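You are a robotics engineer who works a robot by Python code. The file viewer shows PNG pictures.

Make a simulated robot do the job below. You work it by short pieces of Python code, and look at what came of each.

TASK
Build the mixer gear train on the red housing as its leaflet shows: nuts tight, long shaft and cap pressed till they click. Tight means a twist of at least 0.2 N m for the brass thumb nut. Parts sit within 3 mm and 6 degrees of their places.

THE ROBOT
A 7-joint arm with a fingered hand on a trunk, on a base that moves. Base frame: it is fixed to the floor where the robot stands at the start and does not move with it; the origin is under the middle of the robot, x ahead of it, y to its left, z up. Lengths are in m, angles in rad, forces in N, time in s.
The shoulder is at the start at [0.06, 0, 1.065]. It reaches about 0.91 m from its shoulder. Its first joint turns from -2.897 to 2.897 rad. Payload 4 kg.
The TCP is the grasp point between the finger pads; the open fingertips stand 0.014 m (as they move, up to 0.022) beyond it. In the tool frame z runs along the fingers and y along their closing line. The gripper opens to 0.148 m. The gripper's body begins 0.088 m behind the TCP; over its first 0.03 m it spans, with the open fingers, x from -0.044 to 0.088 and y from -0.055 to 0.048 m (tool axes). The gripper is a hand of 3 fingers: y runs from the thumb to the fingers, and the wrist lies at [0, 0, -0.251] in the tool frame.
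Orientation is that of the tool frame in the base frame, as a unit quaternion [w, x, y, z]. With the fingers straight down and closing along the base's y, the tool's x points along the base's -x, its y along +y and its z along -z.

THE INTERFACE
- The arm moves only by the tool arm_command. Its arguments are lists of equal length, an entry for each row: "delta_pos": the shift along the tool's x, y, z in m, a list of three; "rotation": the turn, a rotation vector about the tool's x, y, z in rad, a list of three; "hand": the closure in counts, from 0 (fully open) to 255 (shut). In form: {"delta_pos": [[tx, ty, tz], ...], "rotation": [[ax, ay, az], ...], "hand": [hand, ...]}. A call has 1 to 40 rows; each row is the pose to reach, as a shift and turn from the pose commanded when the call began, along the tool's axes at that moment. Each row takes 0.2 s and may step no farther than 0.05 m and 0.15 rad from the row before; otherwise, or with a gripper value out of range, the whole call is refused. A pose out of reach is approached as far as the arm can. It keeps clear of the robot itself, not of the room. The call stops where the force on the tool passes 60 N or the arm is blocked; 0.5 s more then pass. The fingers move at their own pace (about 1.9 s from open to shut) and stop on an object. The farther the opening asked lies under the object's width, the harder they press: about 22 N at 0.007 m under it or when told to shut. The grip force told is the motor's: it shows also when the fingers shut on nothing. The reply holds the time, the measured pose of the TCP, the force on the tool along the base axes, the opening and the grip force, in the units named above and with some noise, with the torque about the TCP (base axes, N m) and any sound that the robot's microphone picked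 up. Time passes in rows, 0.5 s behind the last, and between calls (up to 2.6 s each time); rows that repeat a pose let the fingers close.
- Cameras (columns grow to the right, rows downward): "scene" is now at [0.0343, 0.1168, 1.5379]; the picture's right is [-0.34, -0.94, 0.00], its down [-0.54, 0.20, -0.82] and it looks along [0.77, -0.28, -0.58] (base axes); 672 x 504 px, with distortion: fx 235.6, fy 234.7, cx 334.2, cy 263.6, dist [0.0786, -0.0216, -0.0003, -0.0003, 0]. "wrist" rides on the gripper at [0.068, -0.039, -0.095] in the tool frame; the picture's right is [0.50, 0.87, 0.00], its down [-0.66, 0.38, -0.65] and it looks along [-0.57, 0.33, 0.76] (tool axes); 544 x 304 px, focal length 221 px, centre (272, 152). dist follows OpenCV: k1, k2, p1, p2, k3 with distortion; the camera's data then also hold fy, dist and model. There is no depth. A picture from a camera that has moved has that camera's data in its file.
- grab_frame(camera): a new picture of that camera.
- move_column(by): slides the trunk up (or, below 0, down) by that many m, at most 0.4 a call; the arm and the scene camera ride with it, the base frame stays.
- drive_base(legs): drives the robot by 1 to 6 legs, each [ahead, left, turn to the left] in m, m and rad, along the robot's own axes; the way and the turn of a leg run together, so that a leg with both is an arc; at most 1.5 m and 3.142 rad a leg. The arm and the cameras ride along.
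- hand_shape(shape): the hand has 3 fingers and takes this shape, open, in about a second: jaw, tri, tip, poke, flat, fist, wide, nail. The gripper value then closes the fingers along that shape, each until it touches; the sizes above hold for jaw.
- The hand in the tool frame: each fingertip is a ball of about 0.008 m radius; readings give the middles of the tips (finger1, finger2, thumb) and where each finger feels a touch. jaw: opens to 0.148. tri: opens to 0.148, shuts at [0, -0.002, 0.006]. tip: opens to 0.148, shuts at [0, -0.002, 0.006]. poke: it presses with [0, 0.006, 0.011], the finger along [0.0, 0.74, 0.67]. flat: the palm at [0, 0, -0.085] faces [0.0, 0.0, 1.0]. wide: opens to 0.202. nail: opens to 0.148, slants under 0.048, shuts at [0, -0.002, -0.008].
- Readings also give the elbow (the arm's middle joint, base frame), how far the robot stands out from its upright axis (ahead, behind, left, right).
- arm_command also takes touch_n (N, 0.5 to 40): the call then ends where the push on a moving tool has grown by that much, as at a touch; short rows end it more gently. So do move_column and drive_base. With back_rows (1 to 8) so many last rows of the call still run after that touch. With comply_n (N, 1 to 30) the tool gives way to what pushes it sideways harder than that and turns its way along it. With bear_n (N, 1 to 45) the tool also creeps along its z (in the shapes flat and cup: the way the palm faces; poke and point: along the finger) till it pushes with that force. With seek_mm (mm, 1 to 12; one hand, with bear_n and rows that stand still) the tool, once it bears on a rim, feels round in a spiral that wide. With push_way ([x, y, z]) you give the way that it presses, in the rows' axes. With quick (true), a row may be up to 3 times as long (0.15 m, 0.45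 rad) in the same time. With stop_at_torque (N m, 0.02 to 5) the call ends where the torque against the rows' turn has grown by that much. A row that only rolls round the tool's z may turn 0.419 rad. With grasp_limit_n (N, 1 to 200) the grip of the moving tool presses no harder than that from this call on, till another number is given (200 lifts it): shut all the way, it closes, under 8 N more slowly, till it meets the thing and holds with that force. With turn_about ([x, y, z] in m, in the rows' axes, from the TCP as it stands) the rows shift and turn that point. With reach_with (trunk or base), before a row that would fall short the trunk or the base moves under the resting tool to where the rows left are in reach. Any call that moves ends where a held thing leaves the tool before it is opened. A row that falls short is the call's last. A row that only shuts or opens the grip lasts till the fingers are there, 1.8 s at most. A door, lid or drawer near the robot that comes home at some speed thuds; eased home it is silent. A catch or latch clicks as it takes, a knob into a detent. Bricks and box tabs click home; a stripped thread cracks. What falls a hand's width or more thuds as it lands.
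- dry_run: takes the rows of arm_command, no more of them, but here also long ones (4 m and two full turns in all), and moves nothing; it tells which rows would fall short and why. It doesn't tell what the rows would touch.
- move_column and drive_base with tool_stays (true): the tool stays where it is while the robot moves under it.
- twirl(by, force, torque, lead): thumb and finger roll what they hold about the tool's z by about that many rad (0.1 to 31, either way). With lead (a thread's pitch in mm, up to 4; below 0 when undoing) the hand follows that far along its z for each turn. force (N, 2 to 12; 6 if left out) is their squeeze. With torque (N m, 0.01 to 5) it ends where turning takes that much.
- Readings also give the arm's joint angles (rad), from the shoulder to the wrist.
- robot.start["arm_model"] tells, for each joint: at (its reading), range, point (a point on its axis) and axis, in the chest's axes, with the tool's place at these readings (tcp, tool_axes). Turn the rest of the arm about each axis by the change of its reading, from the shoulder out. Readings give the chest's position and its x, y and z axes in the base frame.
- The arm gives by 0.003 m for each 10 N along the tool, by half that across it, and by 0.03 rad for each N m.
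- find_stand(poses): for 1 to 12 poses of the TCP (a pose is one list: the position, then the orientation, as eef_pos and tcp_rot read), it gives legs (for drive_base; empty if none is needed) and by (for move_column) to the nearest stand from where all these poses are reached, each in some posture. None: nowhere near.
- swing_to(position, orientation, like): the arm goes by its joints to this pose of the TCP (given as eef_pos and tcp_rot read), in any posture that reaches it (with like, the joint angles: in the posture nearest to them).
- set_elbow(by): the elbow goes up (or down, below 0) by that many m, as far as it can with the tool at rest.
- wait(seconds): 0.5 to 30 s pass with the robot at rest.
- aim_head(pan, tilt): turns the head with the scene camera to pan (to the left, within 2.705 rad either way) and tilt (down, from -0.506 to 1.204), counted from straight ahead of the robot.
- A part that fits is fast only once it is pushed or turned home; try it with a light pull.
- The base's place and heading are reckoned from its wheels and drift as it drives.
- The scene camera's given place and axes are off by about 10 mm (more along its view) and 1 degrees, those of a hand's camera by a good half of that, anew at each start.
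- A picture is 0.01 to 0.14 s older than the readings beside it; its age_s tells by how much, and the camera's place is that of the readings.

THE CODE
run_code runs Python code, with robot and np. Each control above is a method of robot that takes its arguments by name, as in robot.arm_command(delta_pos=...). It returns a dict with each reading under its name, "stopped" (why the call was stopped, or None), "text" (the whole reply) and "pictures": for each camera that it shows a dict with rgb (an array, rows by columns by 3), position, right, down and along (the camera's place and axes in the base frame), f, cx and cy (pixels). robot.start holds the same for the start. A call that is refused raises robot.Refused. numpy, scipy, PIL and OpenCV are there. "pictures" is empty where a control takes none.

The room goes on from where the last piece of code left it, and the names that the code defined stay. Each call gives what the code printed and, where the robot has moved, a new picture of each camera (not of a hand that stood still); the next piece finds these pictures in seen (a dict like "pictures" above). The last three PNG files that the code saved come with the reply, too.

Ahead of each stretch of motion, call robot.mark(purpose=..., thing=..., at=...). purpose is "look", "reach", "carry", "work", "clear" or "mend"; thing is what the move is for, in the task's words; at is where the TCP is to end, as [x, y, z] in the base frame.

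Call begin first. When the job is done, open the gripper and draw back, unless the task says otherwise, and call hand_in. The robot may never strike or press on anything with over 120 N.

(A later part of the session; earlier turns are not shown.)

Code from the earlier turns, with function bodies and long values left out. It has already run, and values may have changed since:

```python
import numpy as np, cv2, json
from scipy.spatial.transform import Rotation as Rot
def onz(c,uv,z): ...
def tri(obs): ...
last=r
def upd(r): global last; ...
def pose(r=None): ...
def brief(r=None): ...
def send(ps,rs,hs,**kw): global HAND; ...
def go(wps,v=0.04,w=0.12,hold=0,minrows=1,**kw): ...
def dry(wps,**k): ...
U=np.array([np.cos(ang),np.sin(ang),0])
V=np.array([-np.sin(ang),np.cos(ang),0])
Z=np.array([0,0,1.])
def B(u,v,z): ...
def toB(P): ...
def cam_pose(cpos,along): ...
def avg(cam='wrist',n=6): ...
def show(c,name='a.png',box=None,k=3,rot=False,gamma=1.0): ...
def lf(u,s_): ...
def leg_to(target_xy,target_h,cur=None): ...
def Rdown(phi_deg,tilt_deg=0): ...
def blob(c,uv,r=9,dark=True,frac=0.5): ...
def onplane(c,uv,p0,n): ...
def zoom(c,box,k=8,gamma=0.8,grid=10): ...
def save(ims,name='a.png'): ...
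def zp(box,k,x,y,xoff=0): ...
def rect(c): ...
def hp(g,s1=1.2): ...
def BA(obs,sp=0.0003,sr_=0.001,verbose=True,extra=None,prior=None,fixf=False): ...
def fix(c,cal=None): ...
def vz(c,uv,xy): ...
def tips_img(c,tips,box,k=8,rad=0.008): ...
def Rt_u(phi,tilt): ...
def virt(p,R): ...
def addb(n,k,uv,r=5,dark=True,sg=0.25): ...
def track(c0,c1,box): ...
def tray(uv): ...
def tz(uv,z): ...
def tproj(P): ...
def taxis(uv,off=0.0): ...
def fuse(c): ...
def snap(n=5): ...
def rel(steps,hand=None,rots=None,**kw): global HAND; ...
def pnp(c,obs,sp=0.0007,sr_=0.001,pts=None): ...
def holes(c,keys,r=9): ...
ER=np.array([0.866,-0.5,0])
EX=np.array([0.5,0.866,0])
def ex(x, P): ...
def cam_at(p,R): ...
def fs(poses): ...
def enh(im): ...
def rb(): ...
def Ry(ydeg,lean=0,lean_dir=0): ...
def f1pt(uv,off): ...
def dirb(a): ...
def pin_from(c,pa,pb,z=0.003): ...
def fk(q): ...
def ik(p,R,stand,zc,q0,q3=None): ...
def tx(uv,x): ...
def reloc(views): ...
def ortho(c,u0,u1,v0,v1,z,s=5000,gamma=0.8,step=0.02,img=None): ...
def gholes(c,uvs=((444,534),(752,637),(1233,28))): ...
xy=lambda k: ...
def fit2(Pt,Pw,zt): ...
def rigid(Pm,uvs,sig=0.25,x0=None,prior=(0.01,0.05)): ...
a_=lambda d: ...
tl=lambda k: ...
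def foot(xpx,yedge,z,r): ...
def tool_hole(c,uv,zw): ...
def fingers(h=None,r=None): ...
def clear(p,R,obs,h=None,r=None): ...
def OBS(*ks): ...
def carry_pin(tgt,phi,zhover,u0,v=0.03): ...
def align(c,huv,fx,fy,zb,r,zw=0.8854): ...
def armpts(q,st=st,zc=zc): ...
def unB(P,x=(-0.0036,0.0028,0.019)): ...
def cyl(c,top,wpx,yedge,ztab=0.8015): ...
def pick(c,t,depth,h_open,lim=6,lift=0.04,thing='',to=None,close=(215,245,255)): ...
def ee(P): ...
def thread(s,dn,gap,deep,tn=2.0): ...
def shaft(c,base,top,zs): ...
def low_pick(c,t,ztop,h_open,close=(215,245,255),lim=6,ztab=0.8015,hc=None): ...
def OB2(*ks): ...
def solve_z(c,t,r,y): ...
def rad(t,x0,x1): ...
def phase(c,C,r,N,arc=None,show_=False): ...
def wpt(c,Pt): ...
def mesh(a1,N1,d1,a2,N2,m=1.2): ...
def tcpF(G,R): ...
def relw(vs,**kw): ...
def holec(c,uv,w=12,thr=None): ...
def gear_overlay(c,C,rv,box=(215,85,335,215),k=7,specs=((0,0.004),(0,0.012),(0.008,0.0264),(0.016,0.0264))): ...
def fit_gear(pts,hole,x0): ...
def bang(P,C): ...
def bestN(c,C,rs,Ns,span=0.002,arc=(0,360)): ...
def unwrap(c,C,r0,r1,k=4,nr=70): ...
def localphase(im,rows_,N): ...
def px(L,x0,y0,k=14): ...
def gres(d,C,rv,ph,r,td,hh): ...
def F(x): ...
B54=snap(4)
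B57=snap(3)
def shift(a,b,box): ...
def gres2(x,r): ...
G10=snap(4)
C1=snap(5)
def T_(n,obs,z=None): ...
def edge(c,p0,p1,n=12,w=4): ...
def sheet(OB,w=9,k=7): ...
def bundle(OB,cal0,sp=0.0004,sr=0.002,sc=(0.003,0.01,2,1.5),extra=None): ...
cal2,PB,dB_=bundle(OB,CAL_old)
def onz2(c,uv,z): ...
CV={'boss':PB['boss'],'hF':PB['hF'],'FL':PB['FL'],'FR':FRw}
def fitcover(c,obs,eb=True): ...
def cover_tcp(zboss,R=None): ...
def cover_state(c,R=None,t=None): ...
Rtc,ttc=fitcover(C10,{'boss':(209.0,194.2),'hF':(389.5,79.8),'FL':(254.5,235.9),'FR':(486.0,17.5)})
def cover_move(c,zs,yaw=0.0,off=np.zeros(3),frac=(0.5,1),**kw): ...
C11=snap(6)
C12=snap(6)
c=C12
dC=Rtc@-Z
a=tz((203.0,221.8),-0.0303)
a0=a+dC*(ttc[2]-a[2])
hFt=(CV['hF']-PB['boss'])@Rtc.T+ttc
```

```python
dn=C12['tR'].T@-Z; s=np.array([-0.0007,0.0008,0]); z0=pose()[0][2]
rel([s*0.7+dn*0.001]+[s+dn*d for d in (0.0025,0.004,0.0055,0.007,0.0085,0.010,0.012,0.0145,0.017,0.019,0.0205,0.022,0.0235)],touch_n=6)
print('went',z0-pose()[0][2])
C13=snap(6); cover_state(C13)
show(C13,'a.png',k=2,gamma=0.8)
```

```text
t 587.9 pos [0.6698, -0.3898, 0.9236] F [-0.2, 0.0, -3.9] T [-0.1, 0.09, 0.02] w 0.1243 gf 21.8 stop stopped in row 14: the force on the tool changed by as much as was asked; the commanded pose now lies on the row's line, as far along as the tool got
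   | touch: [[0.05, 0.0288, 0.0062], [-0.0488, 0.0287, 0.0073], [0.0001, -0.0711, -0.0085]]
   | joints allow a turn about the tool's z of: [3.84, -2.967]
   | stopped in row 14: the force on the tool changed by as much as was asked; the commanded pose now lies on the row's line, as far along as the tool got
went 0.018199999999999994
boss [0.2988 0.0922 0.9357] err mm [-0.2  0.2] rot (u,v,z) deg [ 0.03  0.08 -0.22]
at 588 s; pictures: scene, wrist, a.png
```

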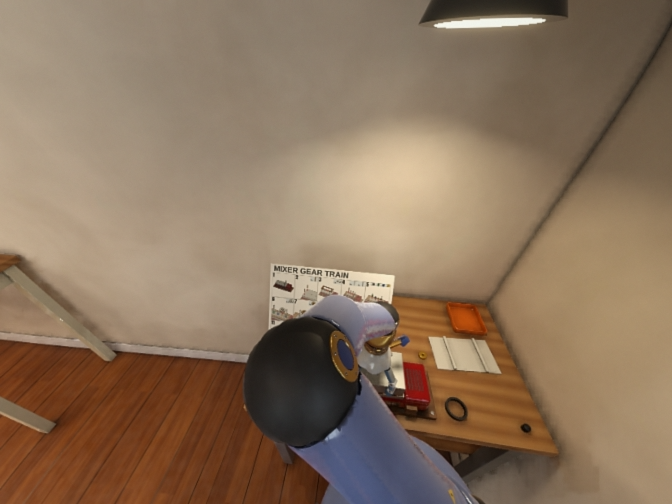

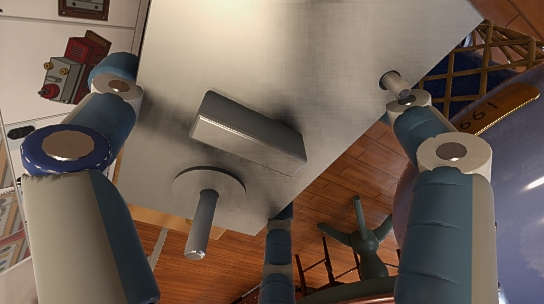

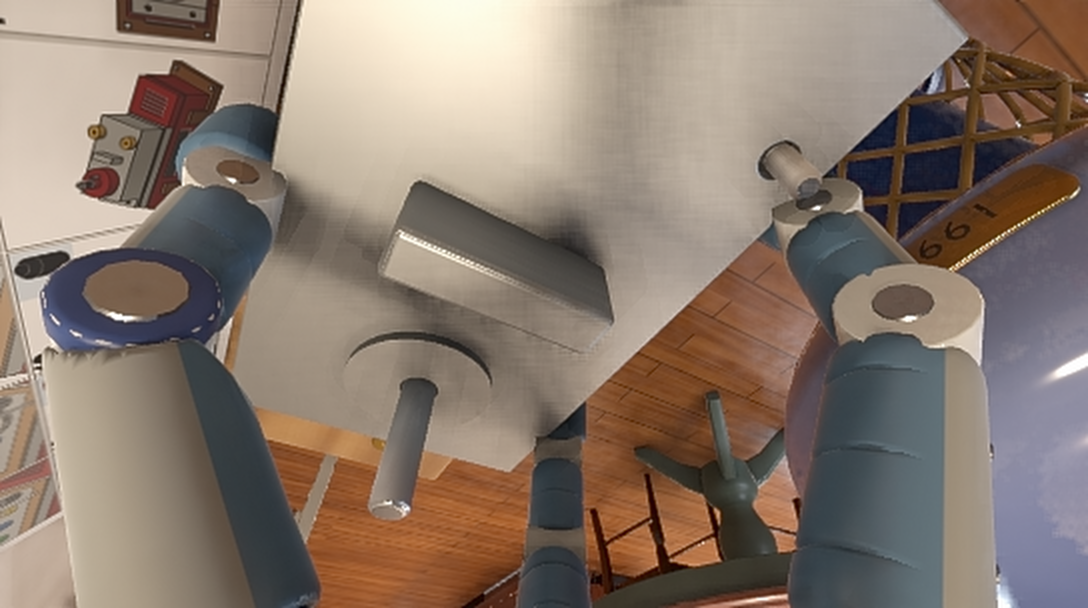

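```python
dn=C13['tR'].T@-Z
rel([dn*0.001,dn*0.002,dn*0.0027,dn*0.0027])
robot.mark(purpose='clear',thing='cover',at=list(map(float,pose()[0]+Z*0.05)))
upd(robot.hand_shape(shape='tip')); HAND=0; brief(); print(last['fingertips'])
C14=snap(4); show(C14,'a.png',k=2,gamma=0.8)
print(toB(onz(fix(C14),holec(C14,(209,194),w=13)[:2],0.9351)))
```

```text
t 588.9 pos [0.6703, -0.3884, 0.923] F [0.8, 1.1, 3.9] T [-0.31, 0.11, -0.02] w 0.1243 gf 21.6 stop None
   | touch: [[0.0496, 0.0296, 0.0067], [-0.0496, 0.0287, 0.0068], [-0.0001, -0.0708, -0.0099]]
   | joints allow a turn about the tool's z of: [3.84, -2.967]
t 589.8 pos [0.6708, -0.3895, 0.921] F [0.3, 0.4, 1.0] T [0.12, -0.04, 0.0] w 0.1464 gf 0.1 stop None
   | touch: [-, -, [0.0004, -0.0715, -0.012]]
[[0.0698, 0.041, 0.0061], [-0.0705, 0.0413, 0.0061], [-0.0003, -0.0829, 0.006]]
[0.2965 0.0917 0.9351]
at 590 s; pictures: scene, wrist, a.png
```

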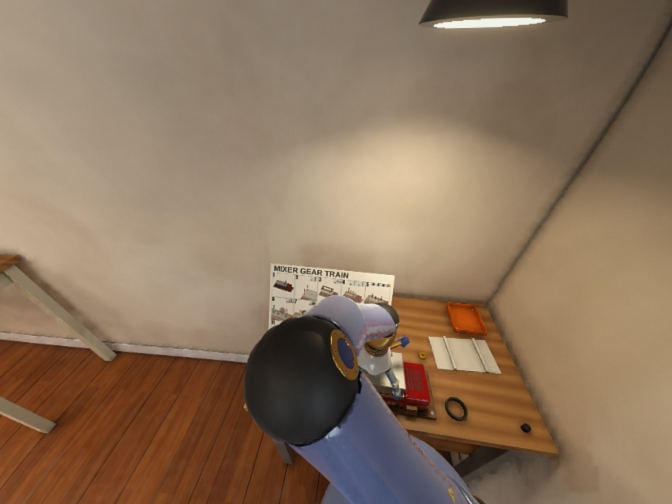

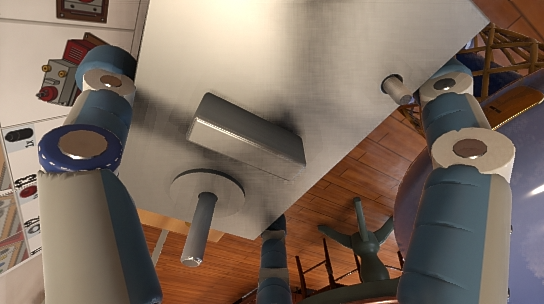

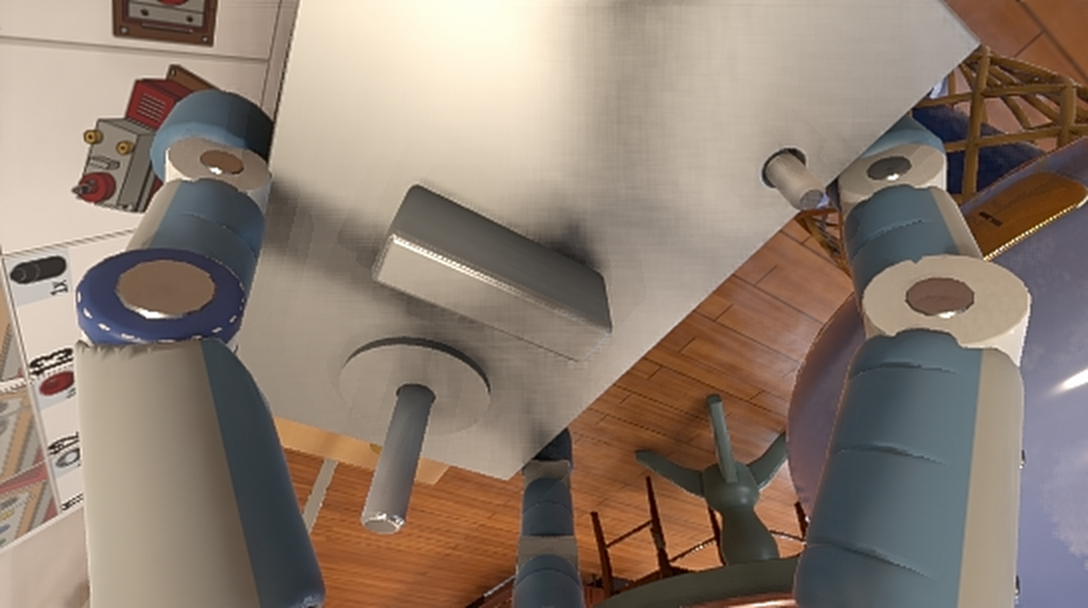

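```python
p0,R0=pose(); N2=PB['nut'].copy()
robot.mark(purpose='reach',thing='brass thumb nut',at=list(map(float,N2)))
RN=Rdown(180)
wp=[(p0+Z*0.03+V*0.001,R0,0),(p0+Z*0.072+V*0.008+U*0.01,R0,10),(B(0.45,0.16,0.985),Rdown(196),110),(N2*[1,1,0]+Z*0.90,Rdown(182),175),(N2*[1,1,0]+Z*0.852,RN,184)]
go(wp,v=0.04)
print(toB(pose()[0]),last['joint angles'],last['fingertips'])
N_1=snap(5); show(N_1,'a.png',k=2,gamma=0.8); save([zoom(N_1,(235,80,315,150),k=10,gamma=0.8)],'b.png')
```

```text
t 592.5 pos [0.906, -0.3342, 0.8512] F [-0.2, 0.1, -0.5] T [0.0, -0.04, 0.02] w 0.04 gf 0.1 stop None
   | joints allow a turn about the tool's z of: [3.491, -2.967]
[0.531  0.222  0.8512] [-0.548, 1.03, -1.002, 1.862, -2.042, -0.944, -0.473] [[0.0153, 0.0089, 0.0039], [-0.0154, 0.0088, 0.003], [0.0002, -0.0264, 0.0048]]
at 593 s; pictures: scene, wrist, a.png, b.png
```

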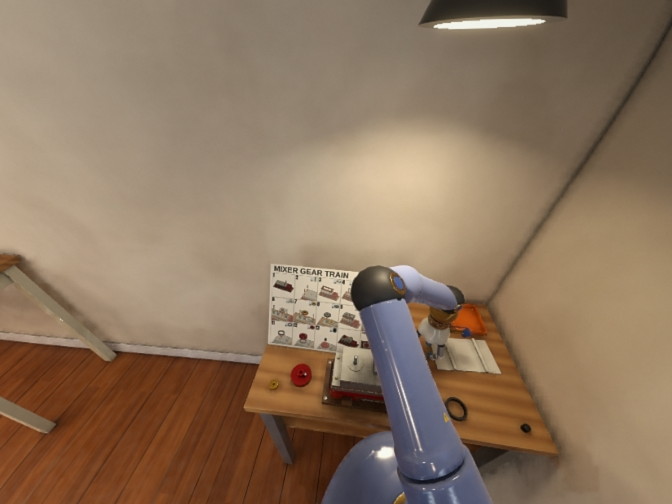

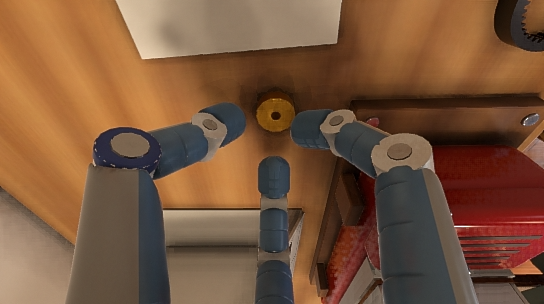

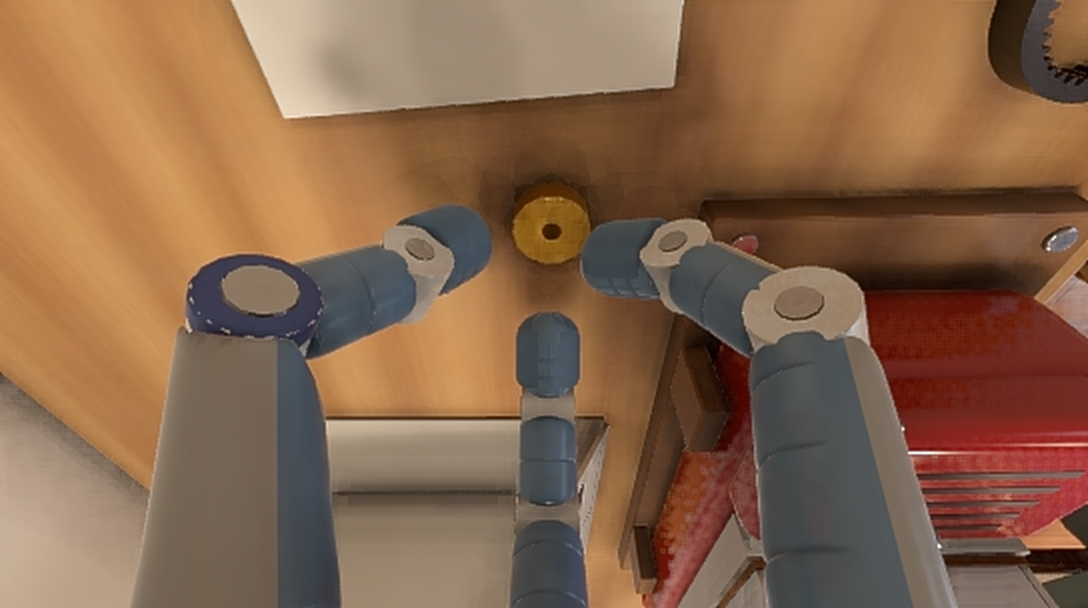

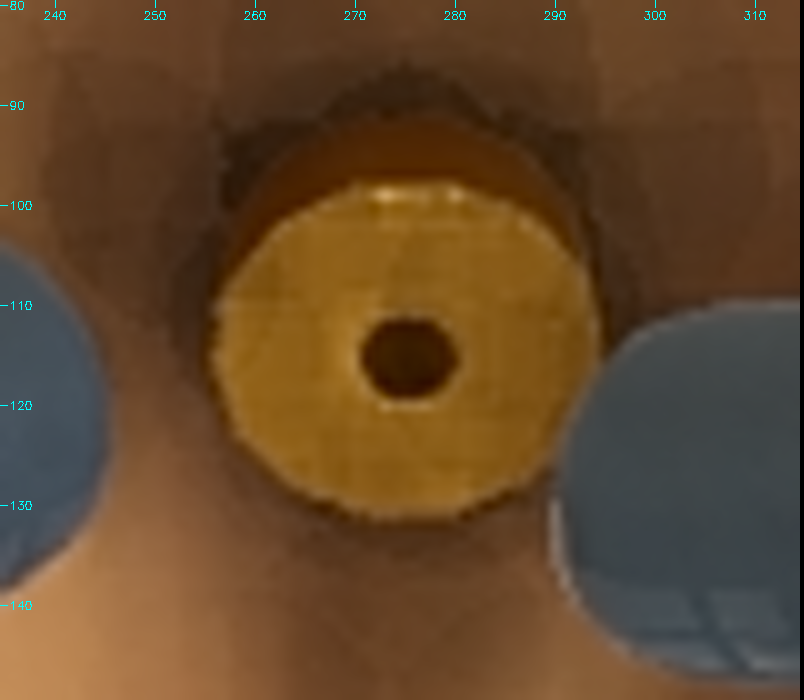

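```python
upd(robot.wait(seconds=0.5)); brief(); print(last['fingertips'])
N_1=snap(4)
hh=holec(N_1,(275.3,115.2),w=8); print(hh)
t=tool_hole(N_1,hh[:2],0.8158); print(ee(t))
print('dia',np.linalg.norm(tool_hole(N_1,(255.5,114.5),0.8158)-tool_hole(N_1,(294.7,113.5),0.8158)))
a=onz(fix(N_1),(275,97.3),0.8158)
for z in (0.800,0.802,0.804): print(z,np.linalg.norm((onz(fix(N_1),(275,90.8),z)-a)[:2]))
show(N_1,'a.png',k=2,gamma=0.8)
```

```text
t 593.0 pos [0.906, -0.3339, 0.8514] F [-1.0, -0.5, 0.1] T [0.01, 0.01, 0.03] w 0.0398 gf 0.0 stop None
   | mean force: [0.26, 0.08, -0.05]
[[0.0247, 0.0142, 0.006], [-0.0241, 0.0143, 0.0065], [0.0002, -0.0288, 0.0057]]
[276.13 114.94   9.5    8.62]
ER -0.18 EX 1.35 z 35.99
dia 0.027142467806913623
0.8 0.0030196361221351054
0.802 0.0020635291870708186
0.804 0.001109926621386323
at 593 s; pictures: scene, wrist, a.png
```

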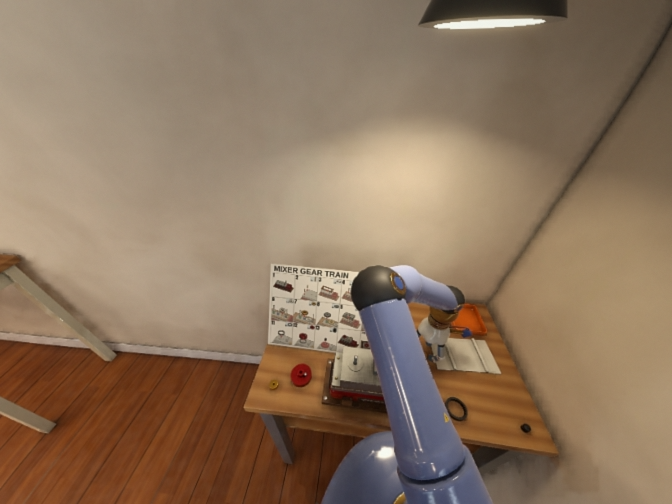

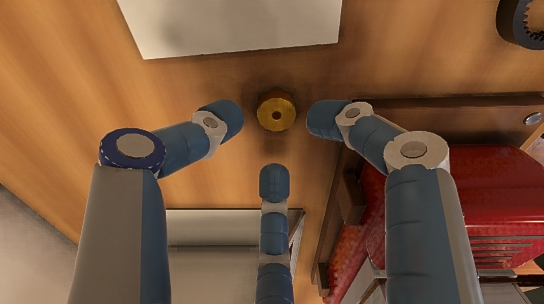

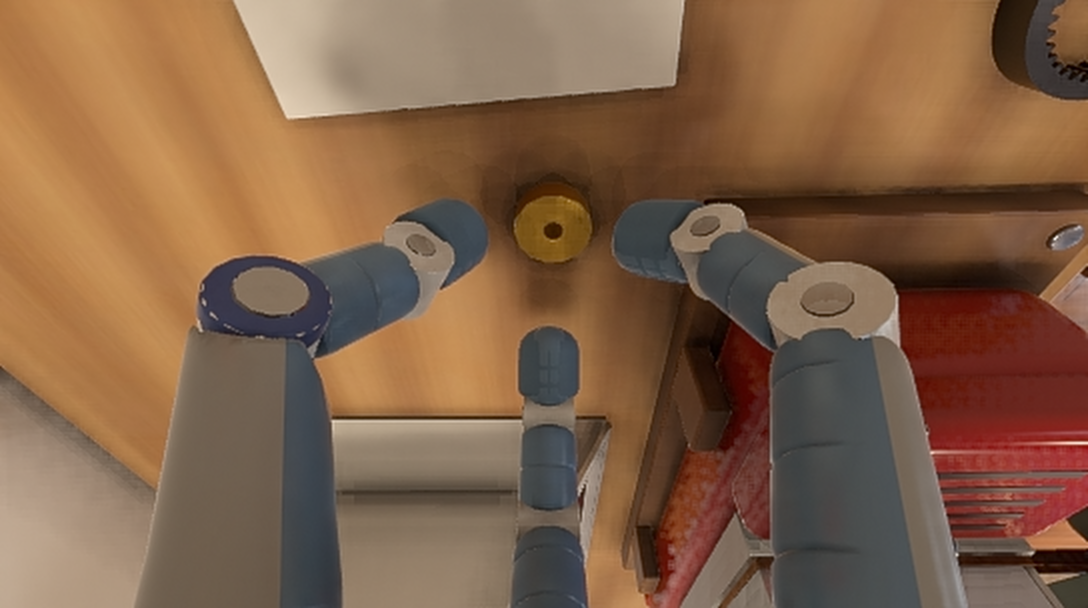

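```python
print(ee(tool_hole(B57,(274.8,158.7),0.9232)),ee(tool_hole(G10,(273.7,250.8),0.9722)))
HC=ER*-0.0001+EX*-0.0002
dn=N_1['tR'].T@-Z; s=t-dn*0.0012-HC; sx=s*[1,1,0]; sz=s-sx
rel([sx*0.6+sz*0.25,sx+sz*0.6,sx+sz*0.87,s,s,s,s],hand=[184,186,188,190,215,245,255],grasp_limit_n=8)
print(toB(pose()[0]),last['fingertips'])
N_2=snap(4); save([zoom(N_2,(215,95,335,195),k=8,gamma=0.8)],'b.png')
```

```text
ER 0.72 EX 0.05 z -9.64 ER -1.31 EX -0.71 z -58.16
t 595.4 pos [0.9057, -0.335, 0.8151] F [-0.9, 0.4, 0.6] T [0.0, 0.01, 0.01] w 0.0248 gf 8.3 stop None
   | mean force: [0.31, -0.09, -0.26]
   | touch: [[0.0107, 0.0085, 0.0049], [-0.0105, 0.0072, 0.0057], [-0.001, -0.0135, 0.0055]]
   | joints allow a turn about the tool's z of: [3.491, -2.967]
[0.5311 0.2212 0.8151] [[0.0165, 0.0095, 0.0051], [-0.0156, 0.0109, 0.0057], [0.0002, -0.0179, 0.0047]]
at 595 s; pictures: scene, wrist, b.png
```

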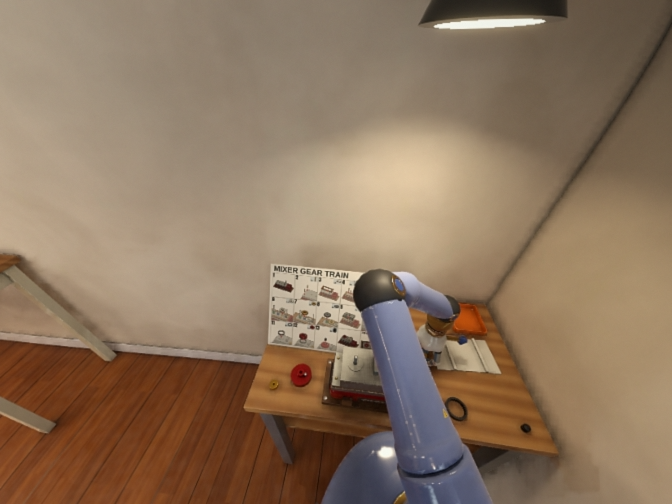

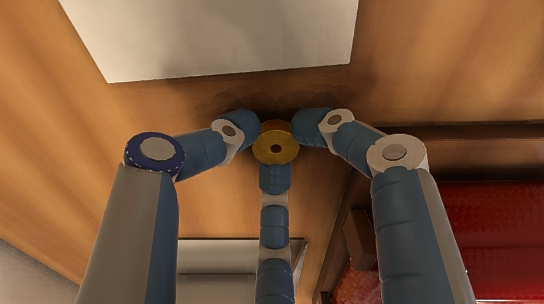

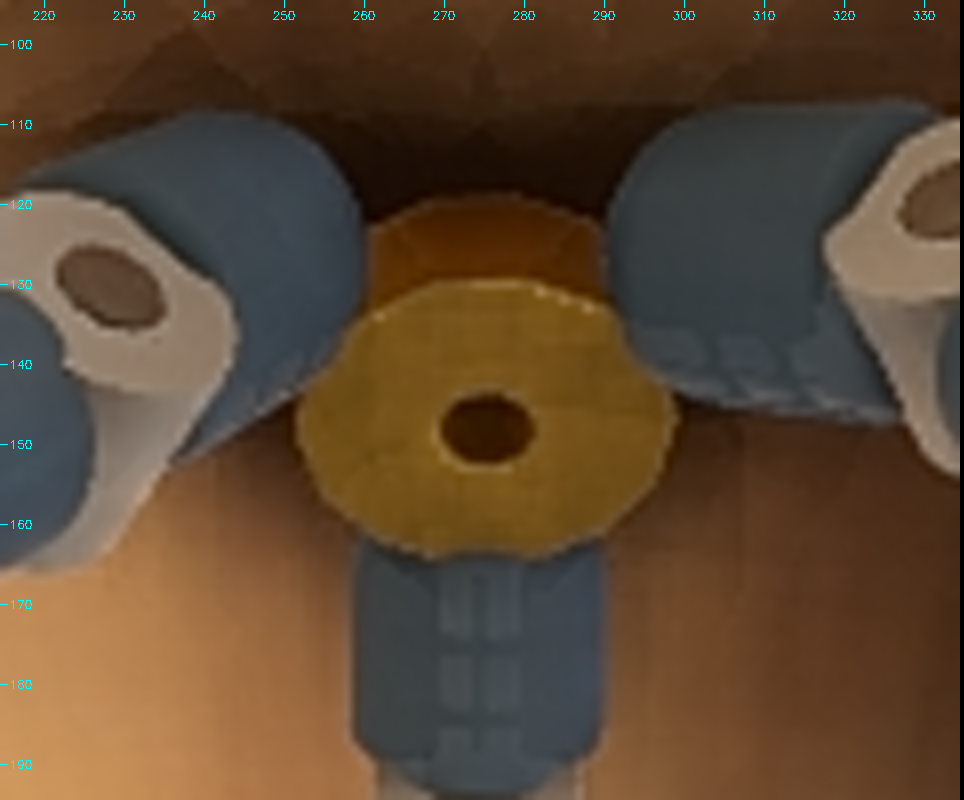

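```python
p0,R0=pose(); SB=PB['sB'].copy(); SF=PB['sF'].copy()
robot.mark(purpose='carry',thing='brass thumb nut',at=list(map(float,SB+Z*0.012)))
wp=[(p0+Z*0.035,RN,255),(B(0.50,0.195,0.94),RN,255),(B(0.44,0.155,0.985),RN,255),(SB*[1,1,0]+Z*0.985,RN,255)]
go(wp,v=0.035)
print(toB(pose()[0]),last['joint angles'],last['fingertips'])
N_3=snap(6); show(N_3,'a.png',k=2,gamma=0.8); save([zoom(N_3,(235,85,315,175),k=10,gamma=0.8)],'b.png')
```

```text
t 597.7 pos [0.7495, -0.3586, 0.9859] F [-0.1, 0.1, -1.5] T [-0.04, -0.03, 0.02] w 0.0245 gf 7.4 stop None
   | touch: [[0.0111, 0.0082, 0.0051], [-0.0111, 0.0067, 0.0051], [-0.0009, -0.0121, 0.0051]]
   | joints allow a turn about the tool's z of: [3.491, -3.316]
[0.4    0.1331 0.9859] [-1.276, 0.714, -1.449, 2.171, -2.297, -1.052, -0.126] [[0.0165, 0.0095, 0.0051], [-0.0155, 0.0096, 0.0055], [0.0002, -0.0179, 0.0047]]
at 598 s; pictures: scene, wrist, a.png, b.png
```

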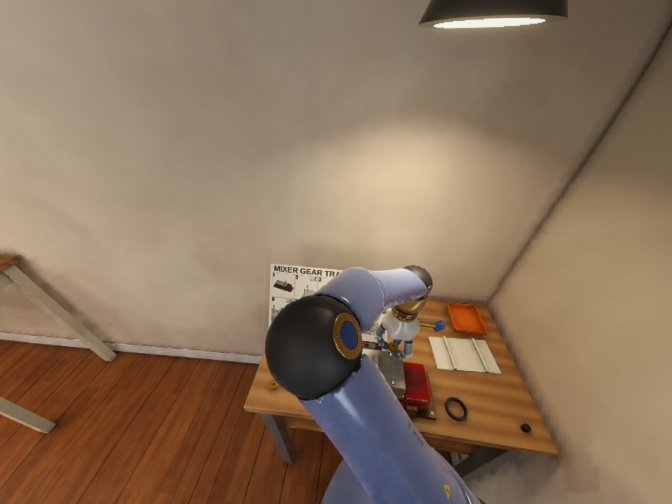

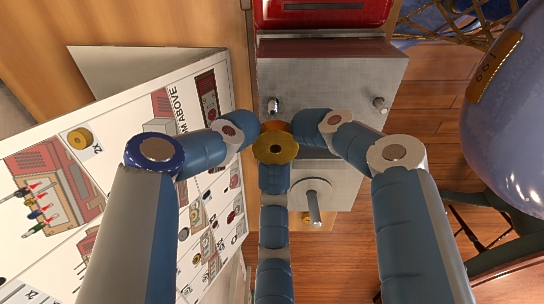

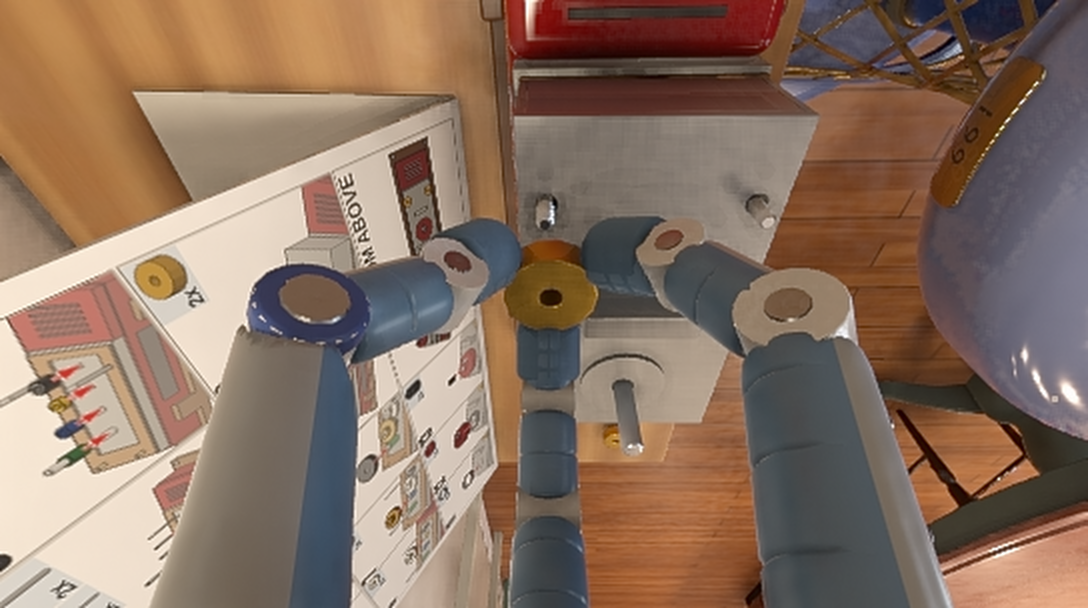

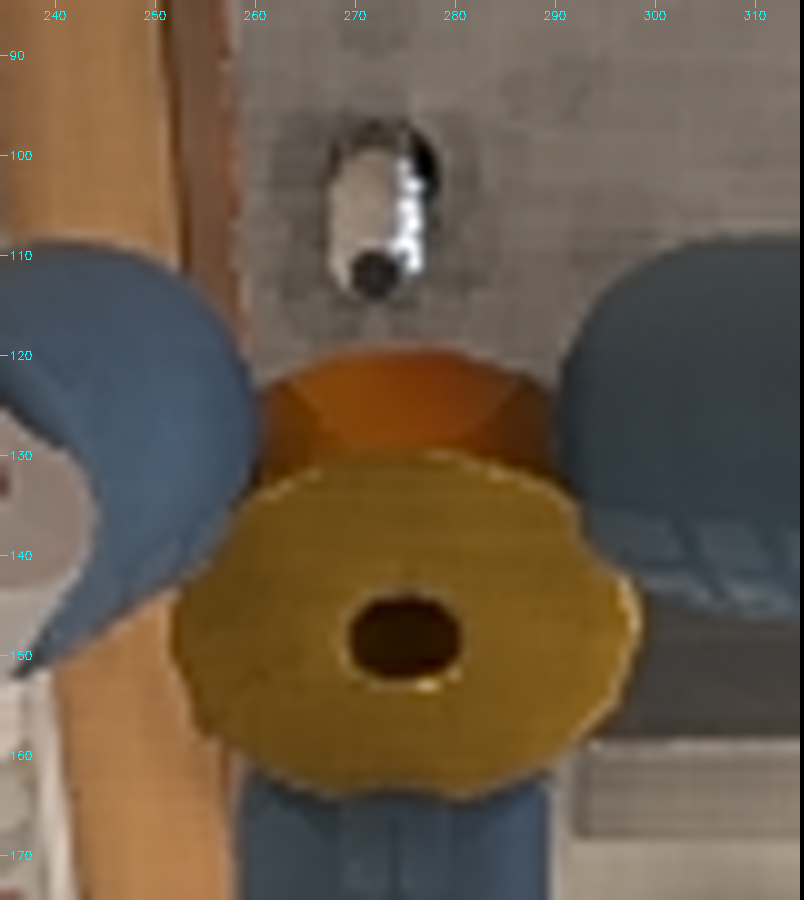

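```python
c=N_3; dn=c['tR'].T@-Z; print(dn,toB(c['tp']),toB(N_2['tp']))
h2=holec(N_2,(275.3,148),w=9); h3=holec(N_3,(274.9,148.1),w=9); print(h2,h3)
print('on bench',ee(tool_hole(N_2,h2[:2],0.8158)),toB(onz(fix(N_2),h2[:2],0.8158)))
zt=tool_hole(N_2,h2[:2],0.8158)[2]
print('now',ee(tz(h3[:2],zt)), 'tips centre',ee(np.mean(last['fingertips'],0)))
for z in (0.944,0.945,0.946): t=tool_hole(c,(271.9,111.8),z); print(z,ee(t),toB(wpt(c,t)))
b=tool_hole(c,(272.5,101.8),0.9318); print('hole in cover',ee(b))
print('front',toB(onz(fix(c),(384.5,111.2),0.945)))
P,e=tri([(fix(c),(271.9,111.8)),(fix(C1),(194.0,119.3)),(fix(B54),(178.0,206.0)),(fix(G10),(171.3,266.3))]);print(toB(P),e)
```

```text
[0.0014 0.0019 1.    ] [0.4004 0.1334 0.9852] [0.532  0.2214 0.8153]
[275.47 148.14  11.5    8.75] [275.01 148.35  10.88   8.38]
on bench ER 0.39 EX 0.51 z -0.49 [0.5324 0.2209 0.8158]
now ER 0.23 EX 0.25 z -0.49 tips centre ER 0.15 EX 0.55 z 5.10
0.944 ER -0.82 EX -1.59 z 41.18 [0.3995 0.1351 0.944 ]
0.945 ER -0.22 EX -1.60 z 40.18 [0.4001 0.1351 0.945 ]
0.946 ER 0.37 EX -1.60 z 39.18 [0.4007 0.1351 0.946 ]
hole in cover ER 0.54 EX -1.18 z 53.38
front [0.4023 0.0558 0.945 ]
[0.4007 0.1345 0.9455] [0.0007, 0.0, 0.0006, 0.0007]
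at 598 s; pictures: none, as the robot has not moved
```

```python
t=tool_hole(c,(271.9,111.8),0.9455); G=ER*0.0002+EX*0.0003+np.array([0,0,0.0148])
gap=t[2]-G[2]; s=(t-dn*gap-G)*[1,1,0]; print(ee(s),gap)
thread(s,dn,gap,0.011,tn=2.5)
N_4=snap(5); print(ee((wpt(N_3,t)-N_4['tp'])@N_4['tR']),last['fingertips'])
save([zoom(N_4,(225,85,325,185),k=9,gamma=0.8)],'b.png')
```

```text
ER -0.13 EX -1.96 z 0.00 0.024876762709983236
t 600.7 pos [0.7505, -0.3589, 0.9499] F [-0.1, -0.5, 1.6] T [-0.02, 0.01, -0.01] w 0.0245 gf 7.7 stop stopped in row 10: the force on the tool changed by as much as was asked; the commanded pose now lies on the row's line, as far along as the tool got
   | touch: [[0.0111, 0.0081, 0.0051], [-0.0111, 0.0077, 0.0052], [-0.0019, -0.0126, 0.0055]]
   | joints allow a turn about the tool's z of: [3.491, -3.316]
   | stopped in row 10: the force on the tool changed by as much as was asked; the commanded pose now lies on the row's line, as far along as the tool got
went 0.03600000000000003 past gap 0.011123237290016796 [0.401  0.1333 0.9499]
ER -0.32 EX -1.06 z 5.28 [[0.0165, 0.0095, 0.0051], [-0.0155, 0.0096, 0.0055], [0.0002, -0.0179, 0.0047]]
at 601 s; pictures: scene, wrist, b.png
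```

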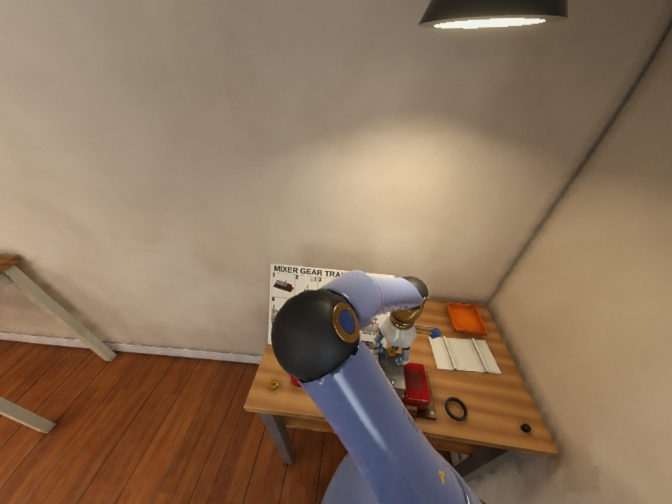

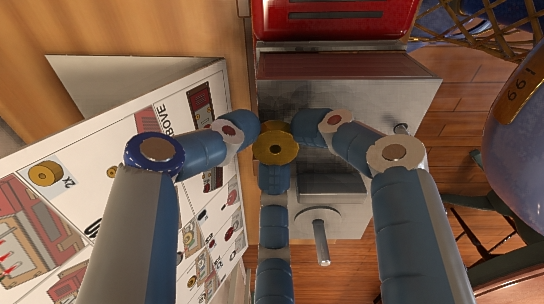

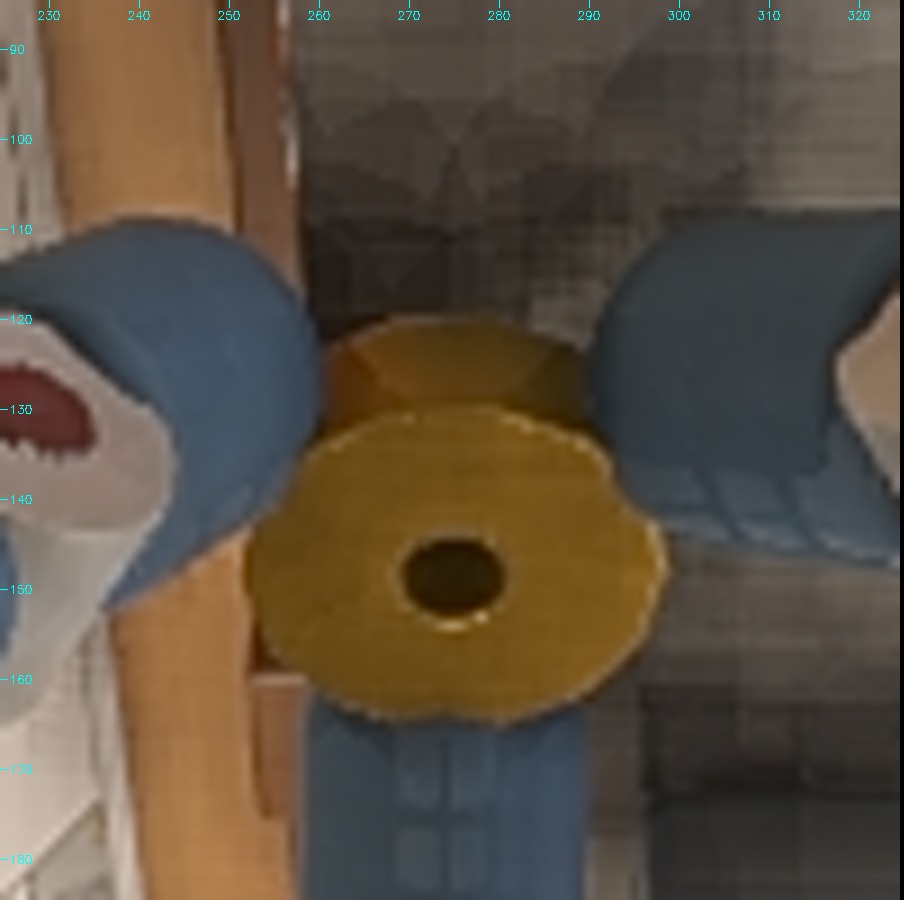

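```python
robot.mark(purpose='work',thing='brass thumb nut',at=list(map(float,pose()[0]-Z*0.003)))
z0=pose()[0][2]
r=upd(robot.twirl(by=12.6,force=8,torque=0.3,lead=1.0)); print(r['text'])
N_5=snap(5); print(z0-pose()[0][2],holec(N_4,(275,148.5),w=9),holec(N_5,(275,148),w=9))
save([zoom(N_5,(225,85,325,185),k=9,gamma=0.8)],'b.png')
```

```text
t: 662.3
eef_pos: [0.7499, -0.3568, 0.9508]
tcp_rot: [0.004, 0.465, 0.885, -0.005]
ft_force: [-1.3, -0.1, 0.0]
mean force: [0.13, -0.24, 0.01]
torque: [-0.01, -0.01, -0.01]
gripper_width: 0.054
gripper_force: 0.2
shape: tip
fingertips: [[0.0299, 0.018, 0.0057], [-0.0297, 0.0172, 0.0057], [-0.0003, -0.0346, 0.0055]]
joint angles: [-1.25, 1.049, -1.531, 2.185, -2.002, -1.251, 2.813]
elbow: [0.4584, -0.4737, 1.2899]
trunk travel left (down, up): [-0.558, 0.032]
robot x, y, heading: [0.6168, -0.7558, 1.126]
stands out: [0.482, 0.333, 0.348, 0.327]
chest position: [0.6175, -0.7533, 1.1245]
chest axes: [[0.4291, 0.9033, 0.0], [-0.9033, 0.4291, -0.0001], [-0.0001, 0.0001, 1.0]]
head pan, tilt: [0.148, 0.698]
fingers rolled: 10.489
strokes: 7
-0.0009000000000000119 [274.9  148.65  11.25   8.5 ] [274.07 146.99  11.12   8.62]
at 662 s; pictures: scene, wrist, b.png
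```

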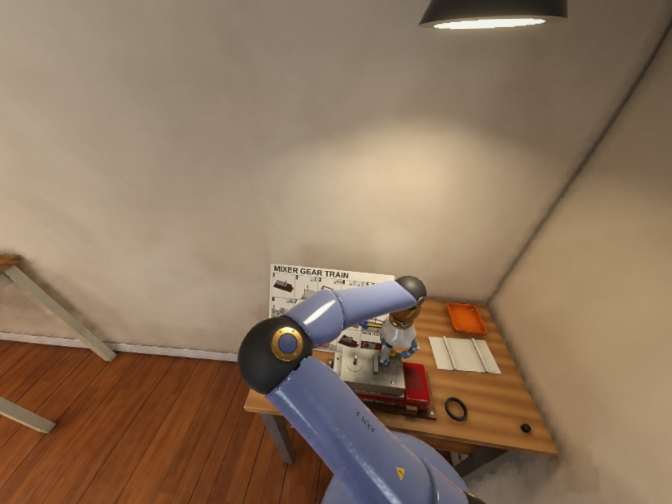

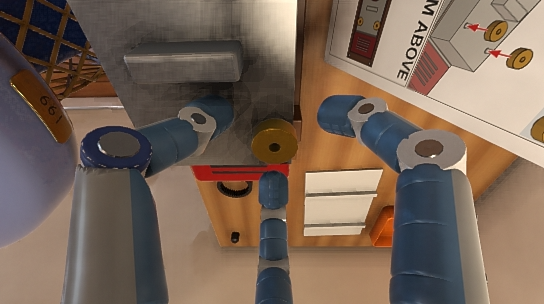

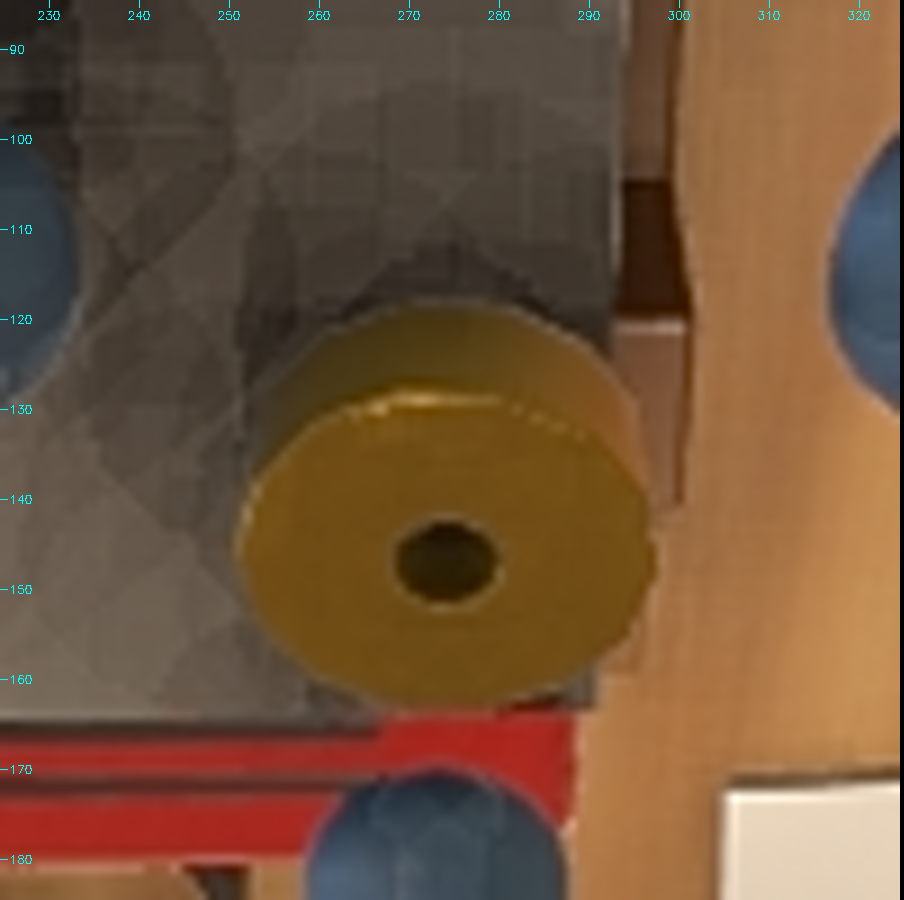

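```python
print({k:v for k,v in r.items() if k not in ('text','pictures')})
print(toB(N_4['tp']),toB(N_5['tp']),N_5['tR'].T@-Z, bang(wpt(N_5,-ER),N_5['tp']))
h5=holec(N_5,(274,147),w=9)
for z in (0.947,0.948,0.949,0.950,0.951): print(z,toB(onz(fix(N_5),h5[:2],z)),np.linalg.norm(tool_hole(N_5,(250.7,146.2),z)-tool_hole(N_5,(297.5,146.7),z)))
print('ref bench',np.linalg.norm(tool_hole(N_2,(251.5,147.5),0.8158)-tool_hole(N_2,(299.2,146.5),0.8158)))
cs=avg('scene',6); save([zoom(cs,(330,320,440,420),k=9)],'a.png')
show(N_5,'b.png',k=2,gamma=0.7)
```

```text
{'stopped': None, 't': 662.3, 'eef_pos': [0.7499, -0.3568, 0.9508], 'tcp_rot': [0.004, 0.465, 0.885, -0.005], 'ft_force': [-1.3, -0.1, 0.0], 'mean force': [0.13, -0.24, 0.01], 'torque': [-0.01, -0.01, -0.01], 'gripper_width': 0.054, 'gripper_force': 0.2, 'shape': 'tip', 'fingertips': [[0.0299, 0.018, 0.0057], [-0.0297, 0.0172, 0.0057], [-0.0003, -0.0346, 0.0055]], 'joint angles': [-1.25, 1.049, -1.531, 2.185, -2.002, -1.251, 2.813], 'elbow': [0.4584, -0.4737, 1.2899], 'trunk travel left (down, up)': [-0.558, 0.032], 'robot x, y, heading': [0.6168, -0.7558, 1.126], 'stands out': [0.482, 0.333, 0.348, 0.327], 'chest position': [0.6175, -0.7533, 1.1245], 'chest axes': [[0.4291, 0.9033, 0.0], [-0.9033, 0.4291, -0.0001], [-0.0001, 0.0001, 1.0]], 'head pan, tilt': [0.148, 0.698], 'fingers rolled': 10.489, 'strokes': 7}
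[0.4007 0.134  0.9508] [0.3998 0.1351 0.9507] [0.0117 0.0052 0.9999] -0.1180224968022818
0.947 [0.4021 0.1349 0.947 ] 0.027566928663916333
0.948 [0.4013 0.1348 0.948 ] 0.02728900613884845
0.949 [0.4004 0.1348 0.949 ] 0.027011083613780566
0.95 [0.3996 0.1348 0.95  ] 0.026733161088712685
0.951 [0.3987 0.1348 0.951 ] 0.026455238563644755
ref bench 0.026959753098994718
at 662 s; pictures: a.png, b.png
```

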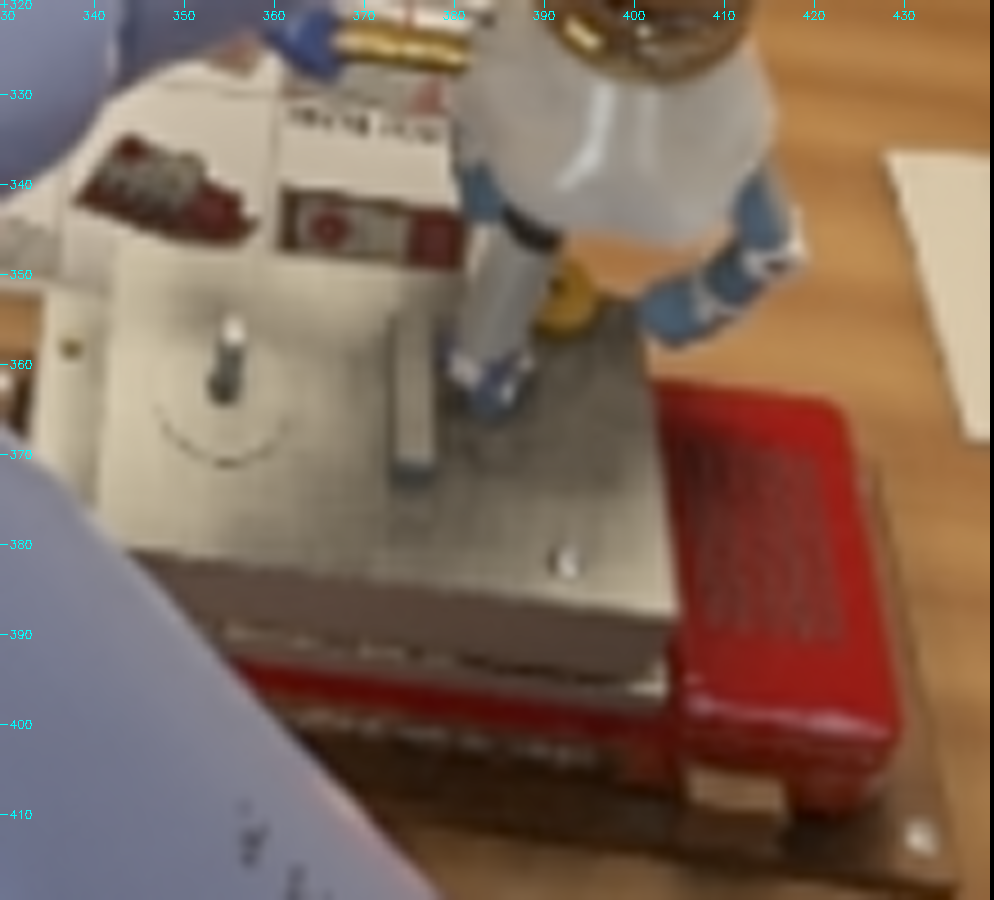

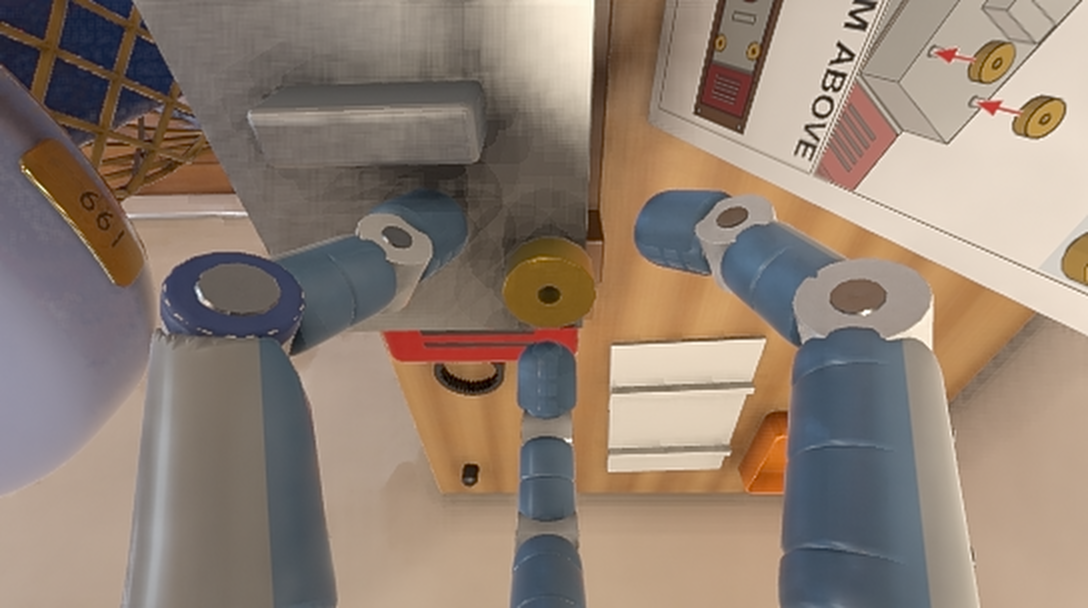

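```python
HAND=163
def phi_now():
    p,R=pose(); return bang(p-R@ER,p)
def wind(axis,z,dphi,h,step=0.40,first=0.12):
    """open hand: turn counter-clockwise by dphi (deg), ending upright over the axis"""
    p,R=pose(); ph=phi_now(); tot=np.radians(dphi)
    n=int(np.ceil((abs(tot)-2*first)/step)); a=np.r_[first,first+(abs(tot)-2*first)*np.arange(1,n+1)/n,abs(tot)]*np.sign(tot)
    d=R.T@(axis*[1,1,0]+Z*z-p)
    ro=[Rot.from_matrix(R.T@Rdown(ph+np.degrees(x))).as_rotvec() for x in a]
    return rel([d]*len(a),hand=h,rots=ro)
AXB=B(0.4005,0.1346,0)
print(phi_now())
wind(AXB,0.9492,315,193)
print(toB(pose()[0]),phi_now(),last['joint angles'],pose()[1].T@-Z,last['fingertips'])
N_6=snap(4); save([zoom(N_6,(205,85,345,205),k=7,gamma=0.8)],'b.png')
h6=holec(N_6,(275,148),w=9); print(h6,ee(tool_hole(N_6,h6[:2],0.949)))
```

```text
-0.1340307423440243
t 665.9 pos [0.7524, -0.359, 0.9488] F [0.6, 0.1, -1.2] T [-0.03, 0.02, 0.01] w 0.0367 gf 0.0 stop None
   | joints allow a turn about the tool's z of: [5.76, -1.047]
[0.4028 0.134  0.9488] -45.08784393055836 [-0.904, 0.422, -0.881, 2.201, -2.641, -0.721, -2.155] [-0.0044 -0.001   1.    ] [[0.0221, 0.0133, 0.0054], [-0.022, 0.0128, 0.0062], [-0.0005, -0.0257, 0.0068]]
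[273.47 147.58  11.62   9.12] ER 0.78 EX -0.64 z -0.47
at 666 s; pictures: scene, wrist, b.png
```

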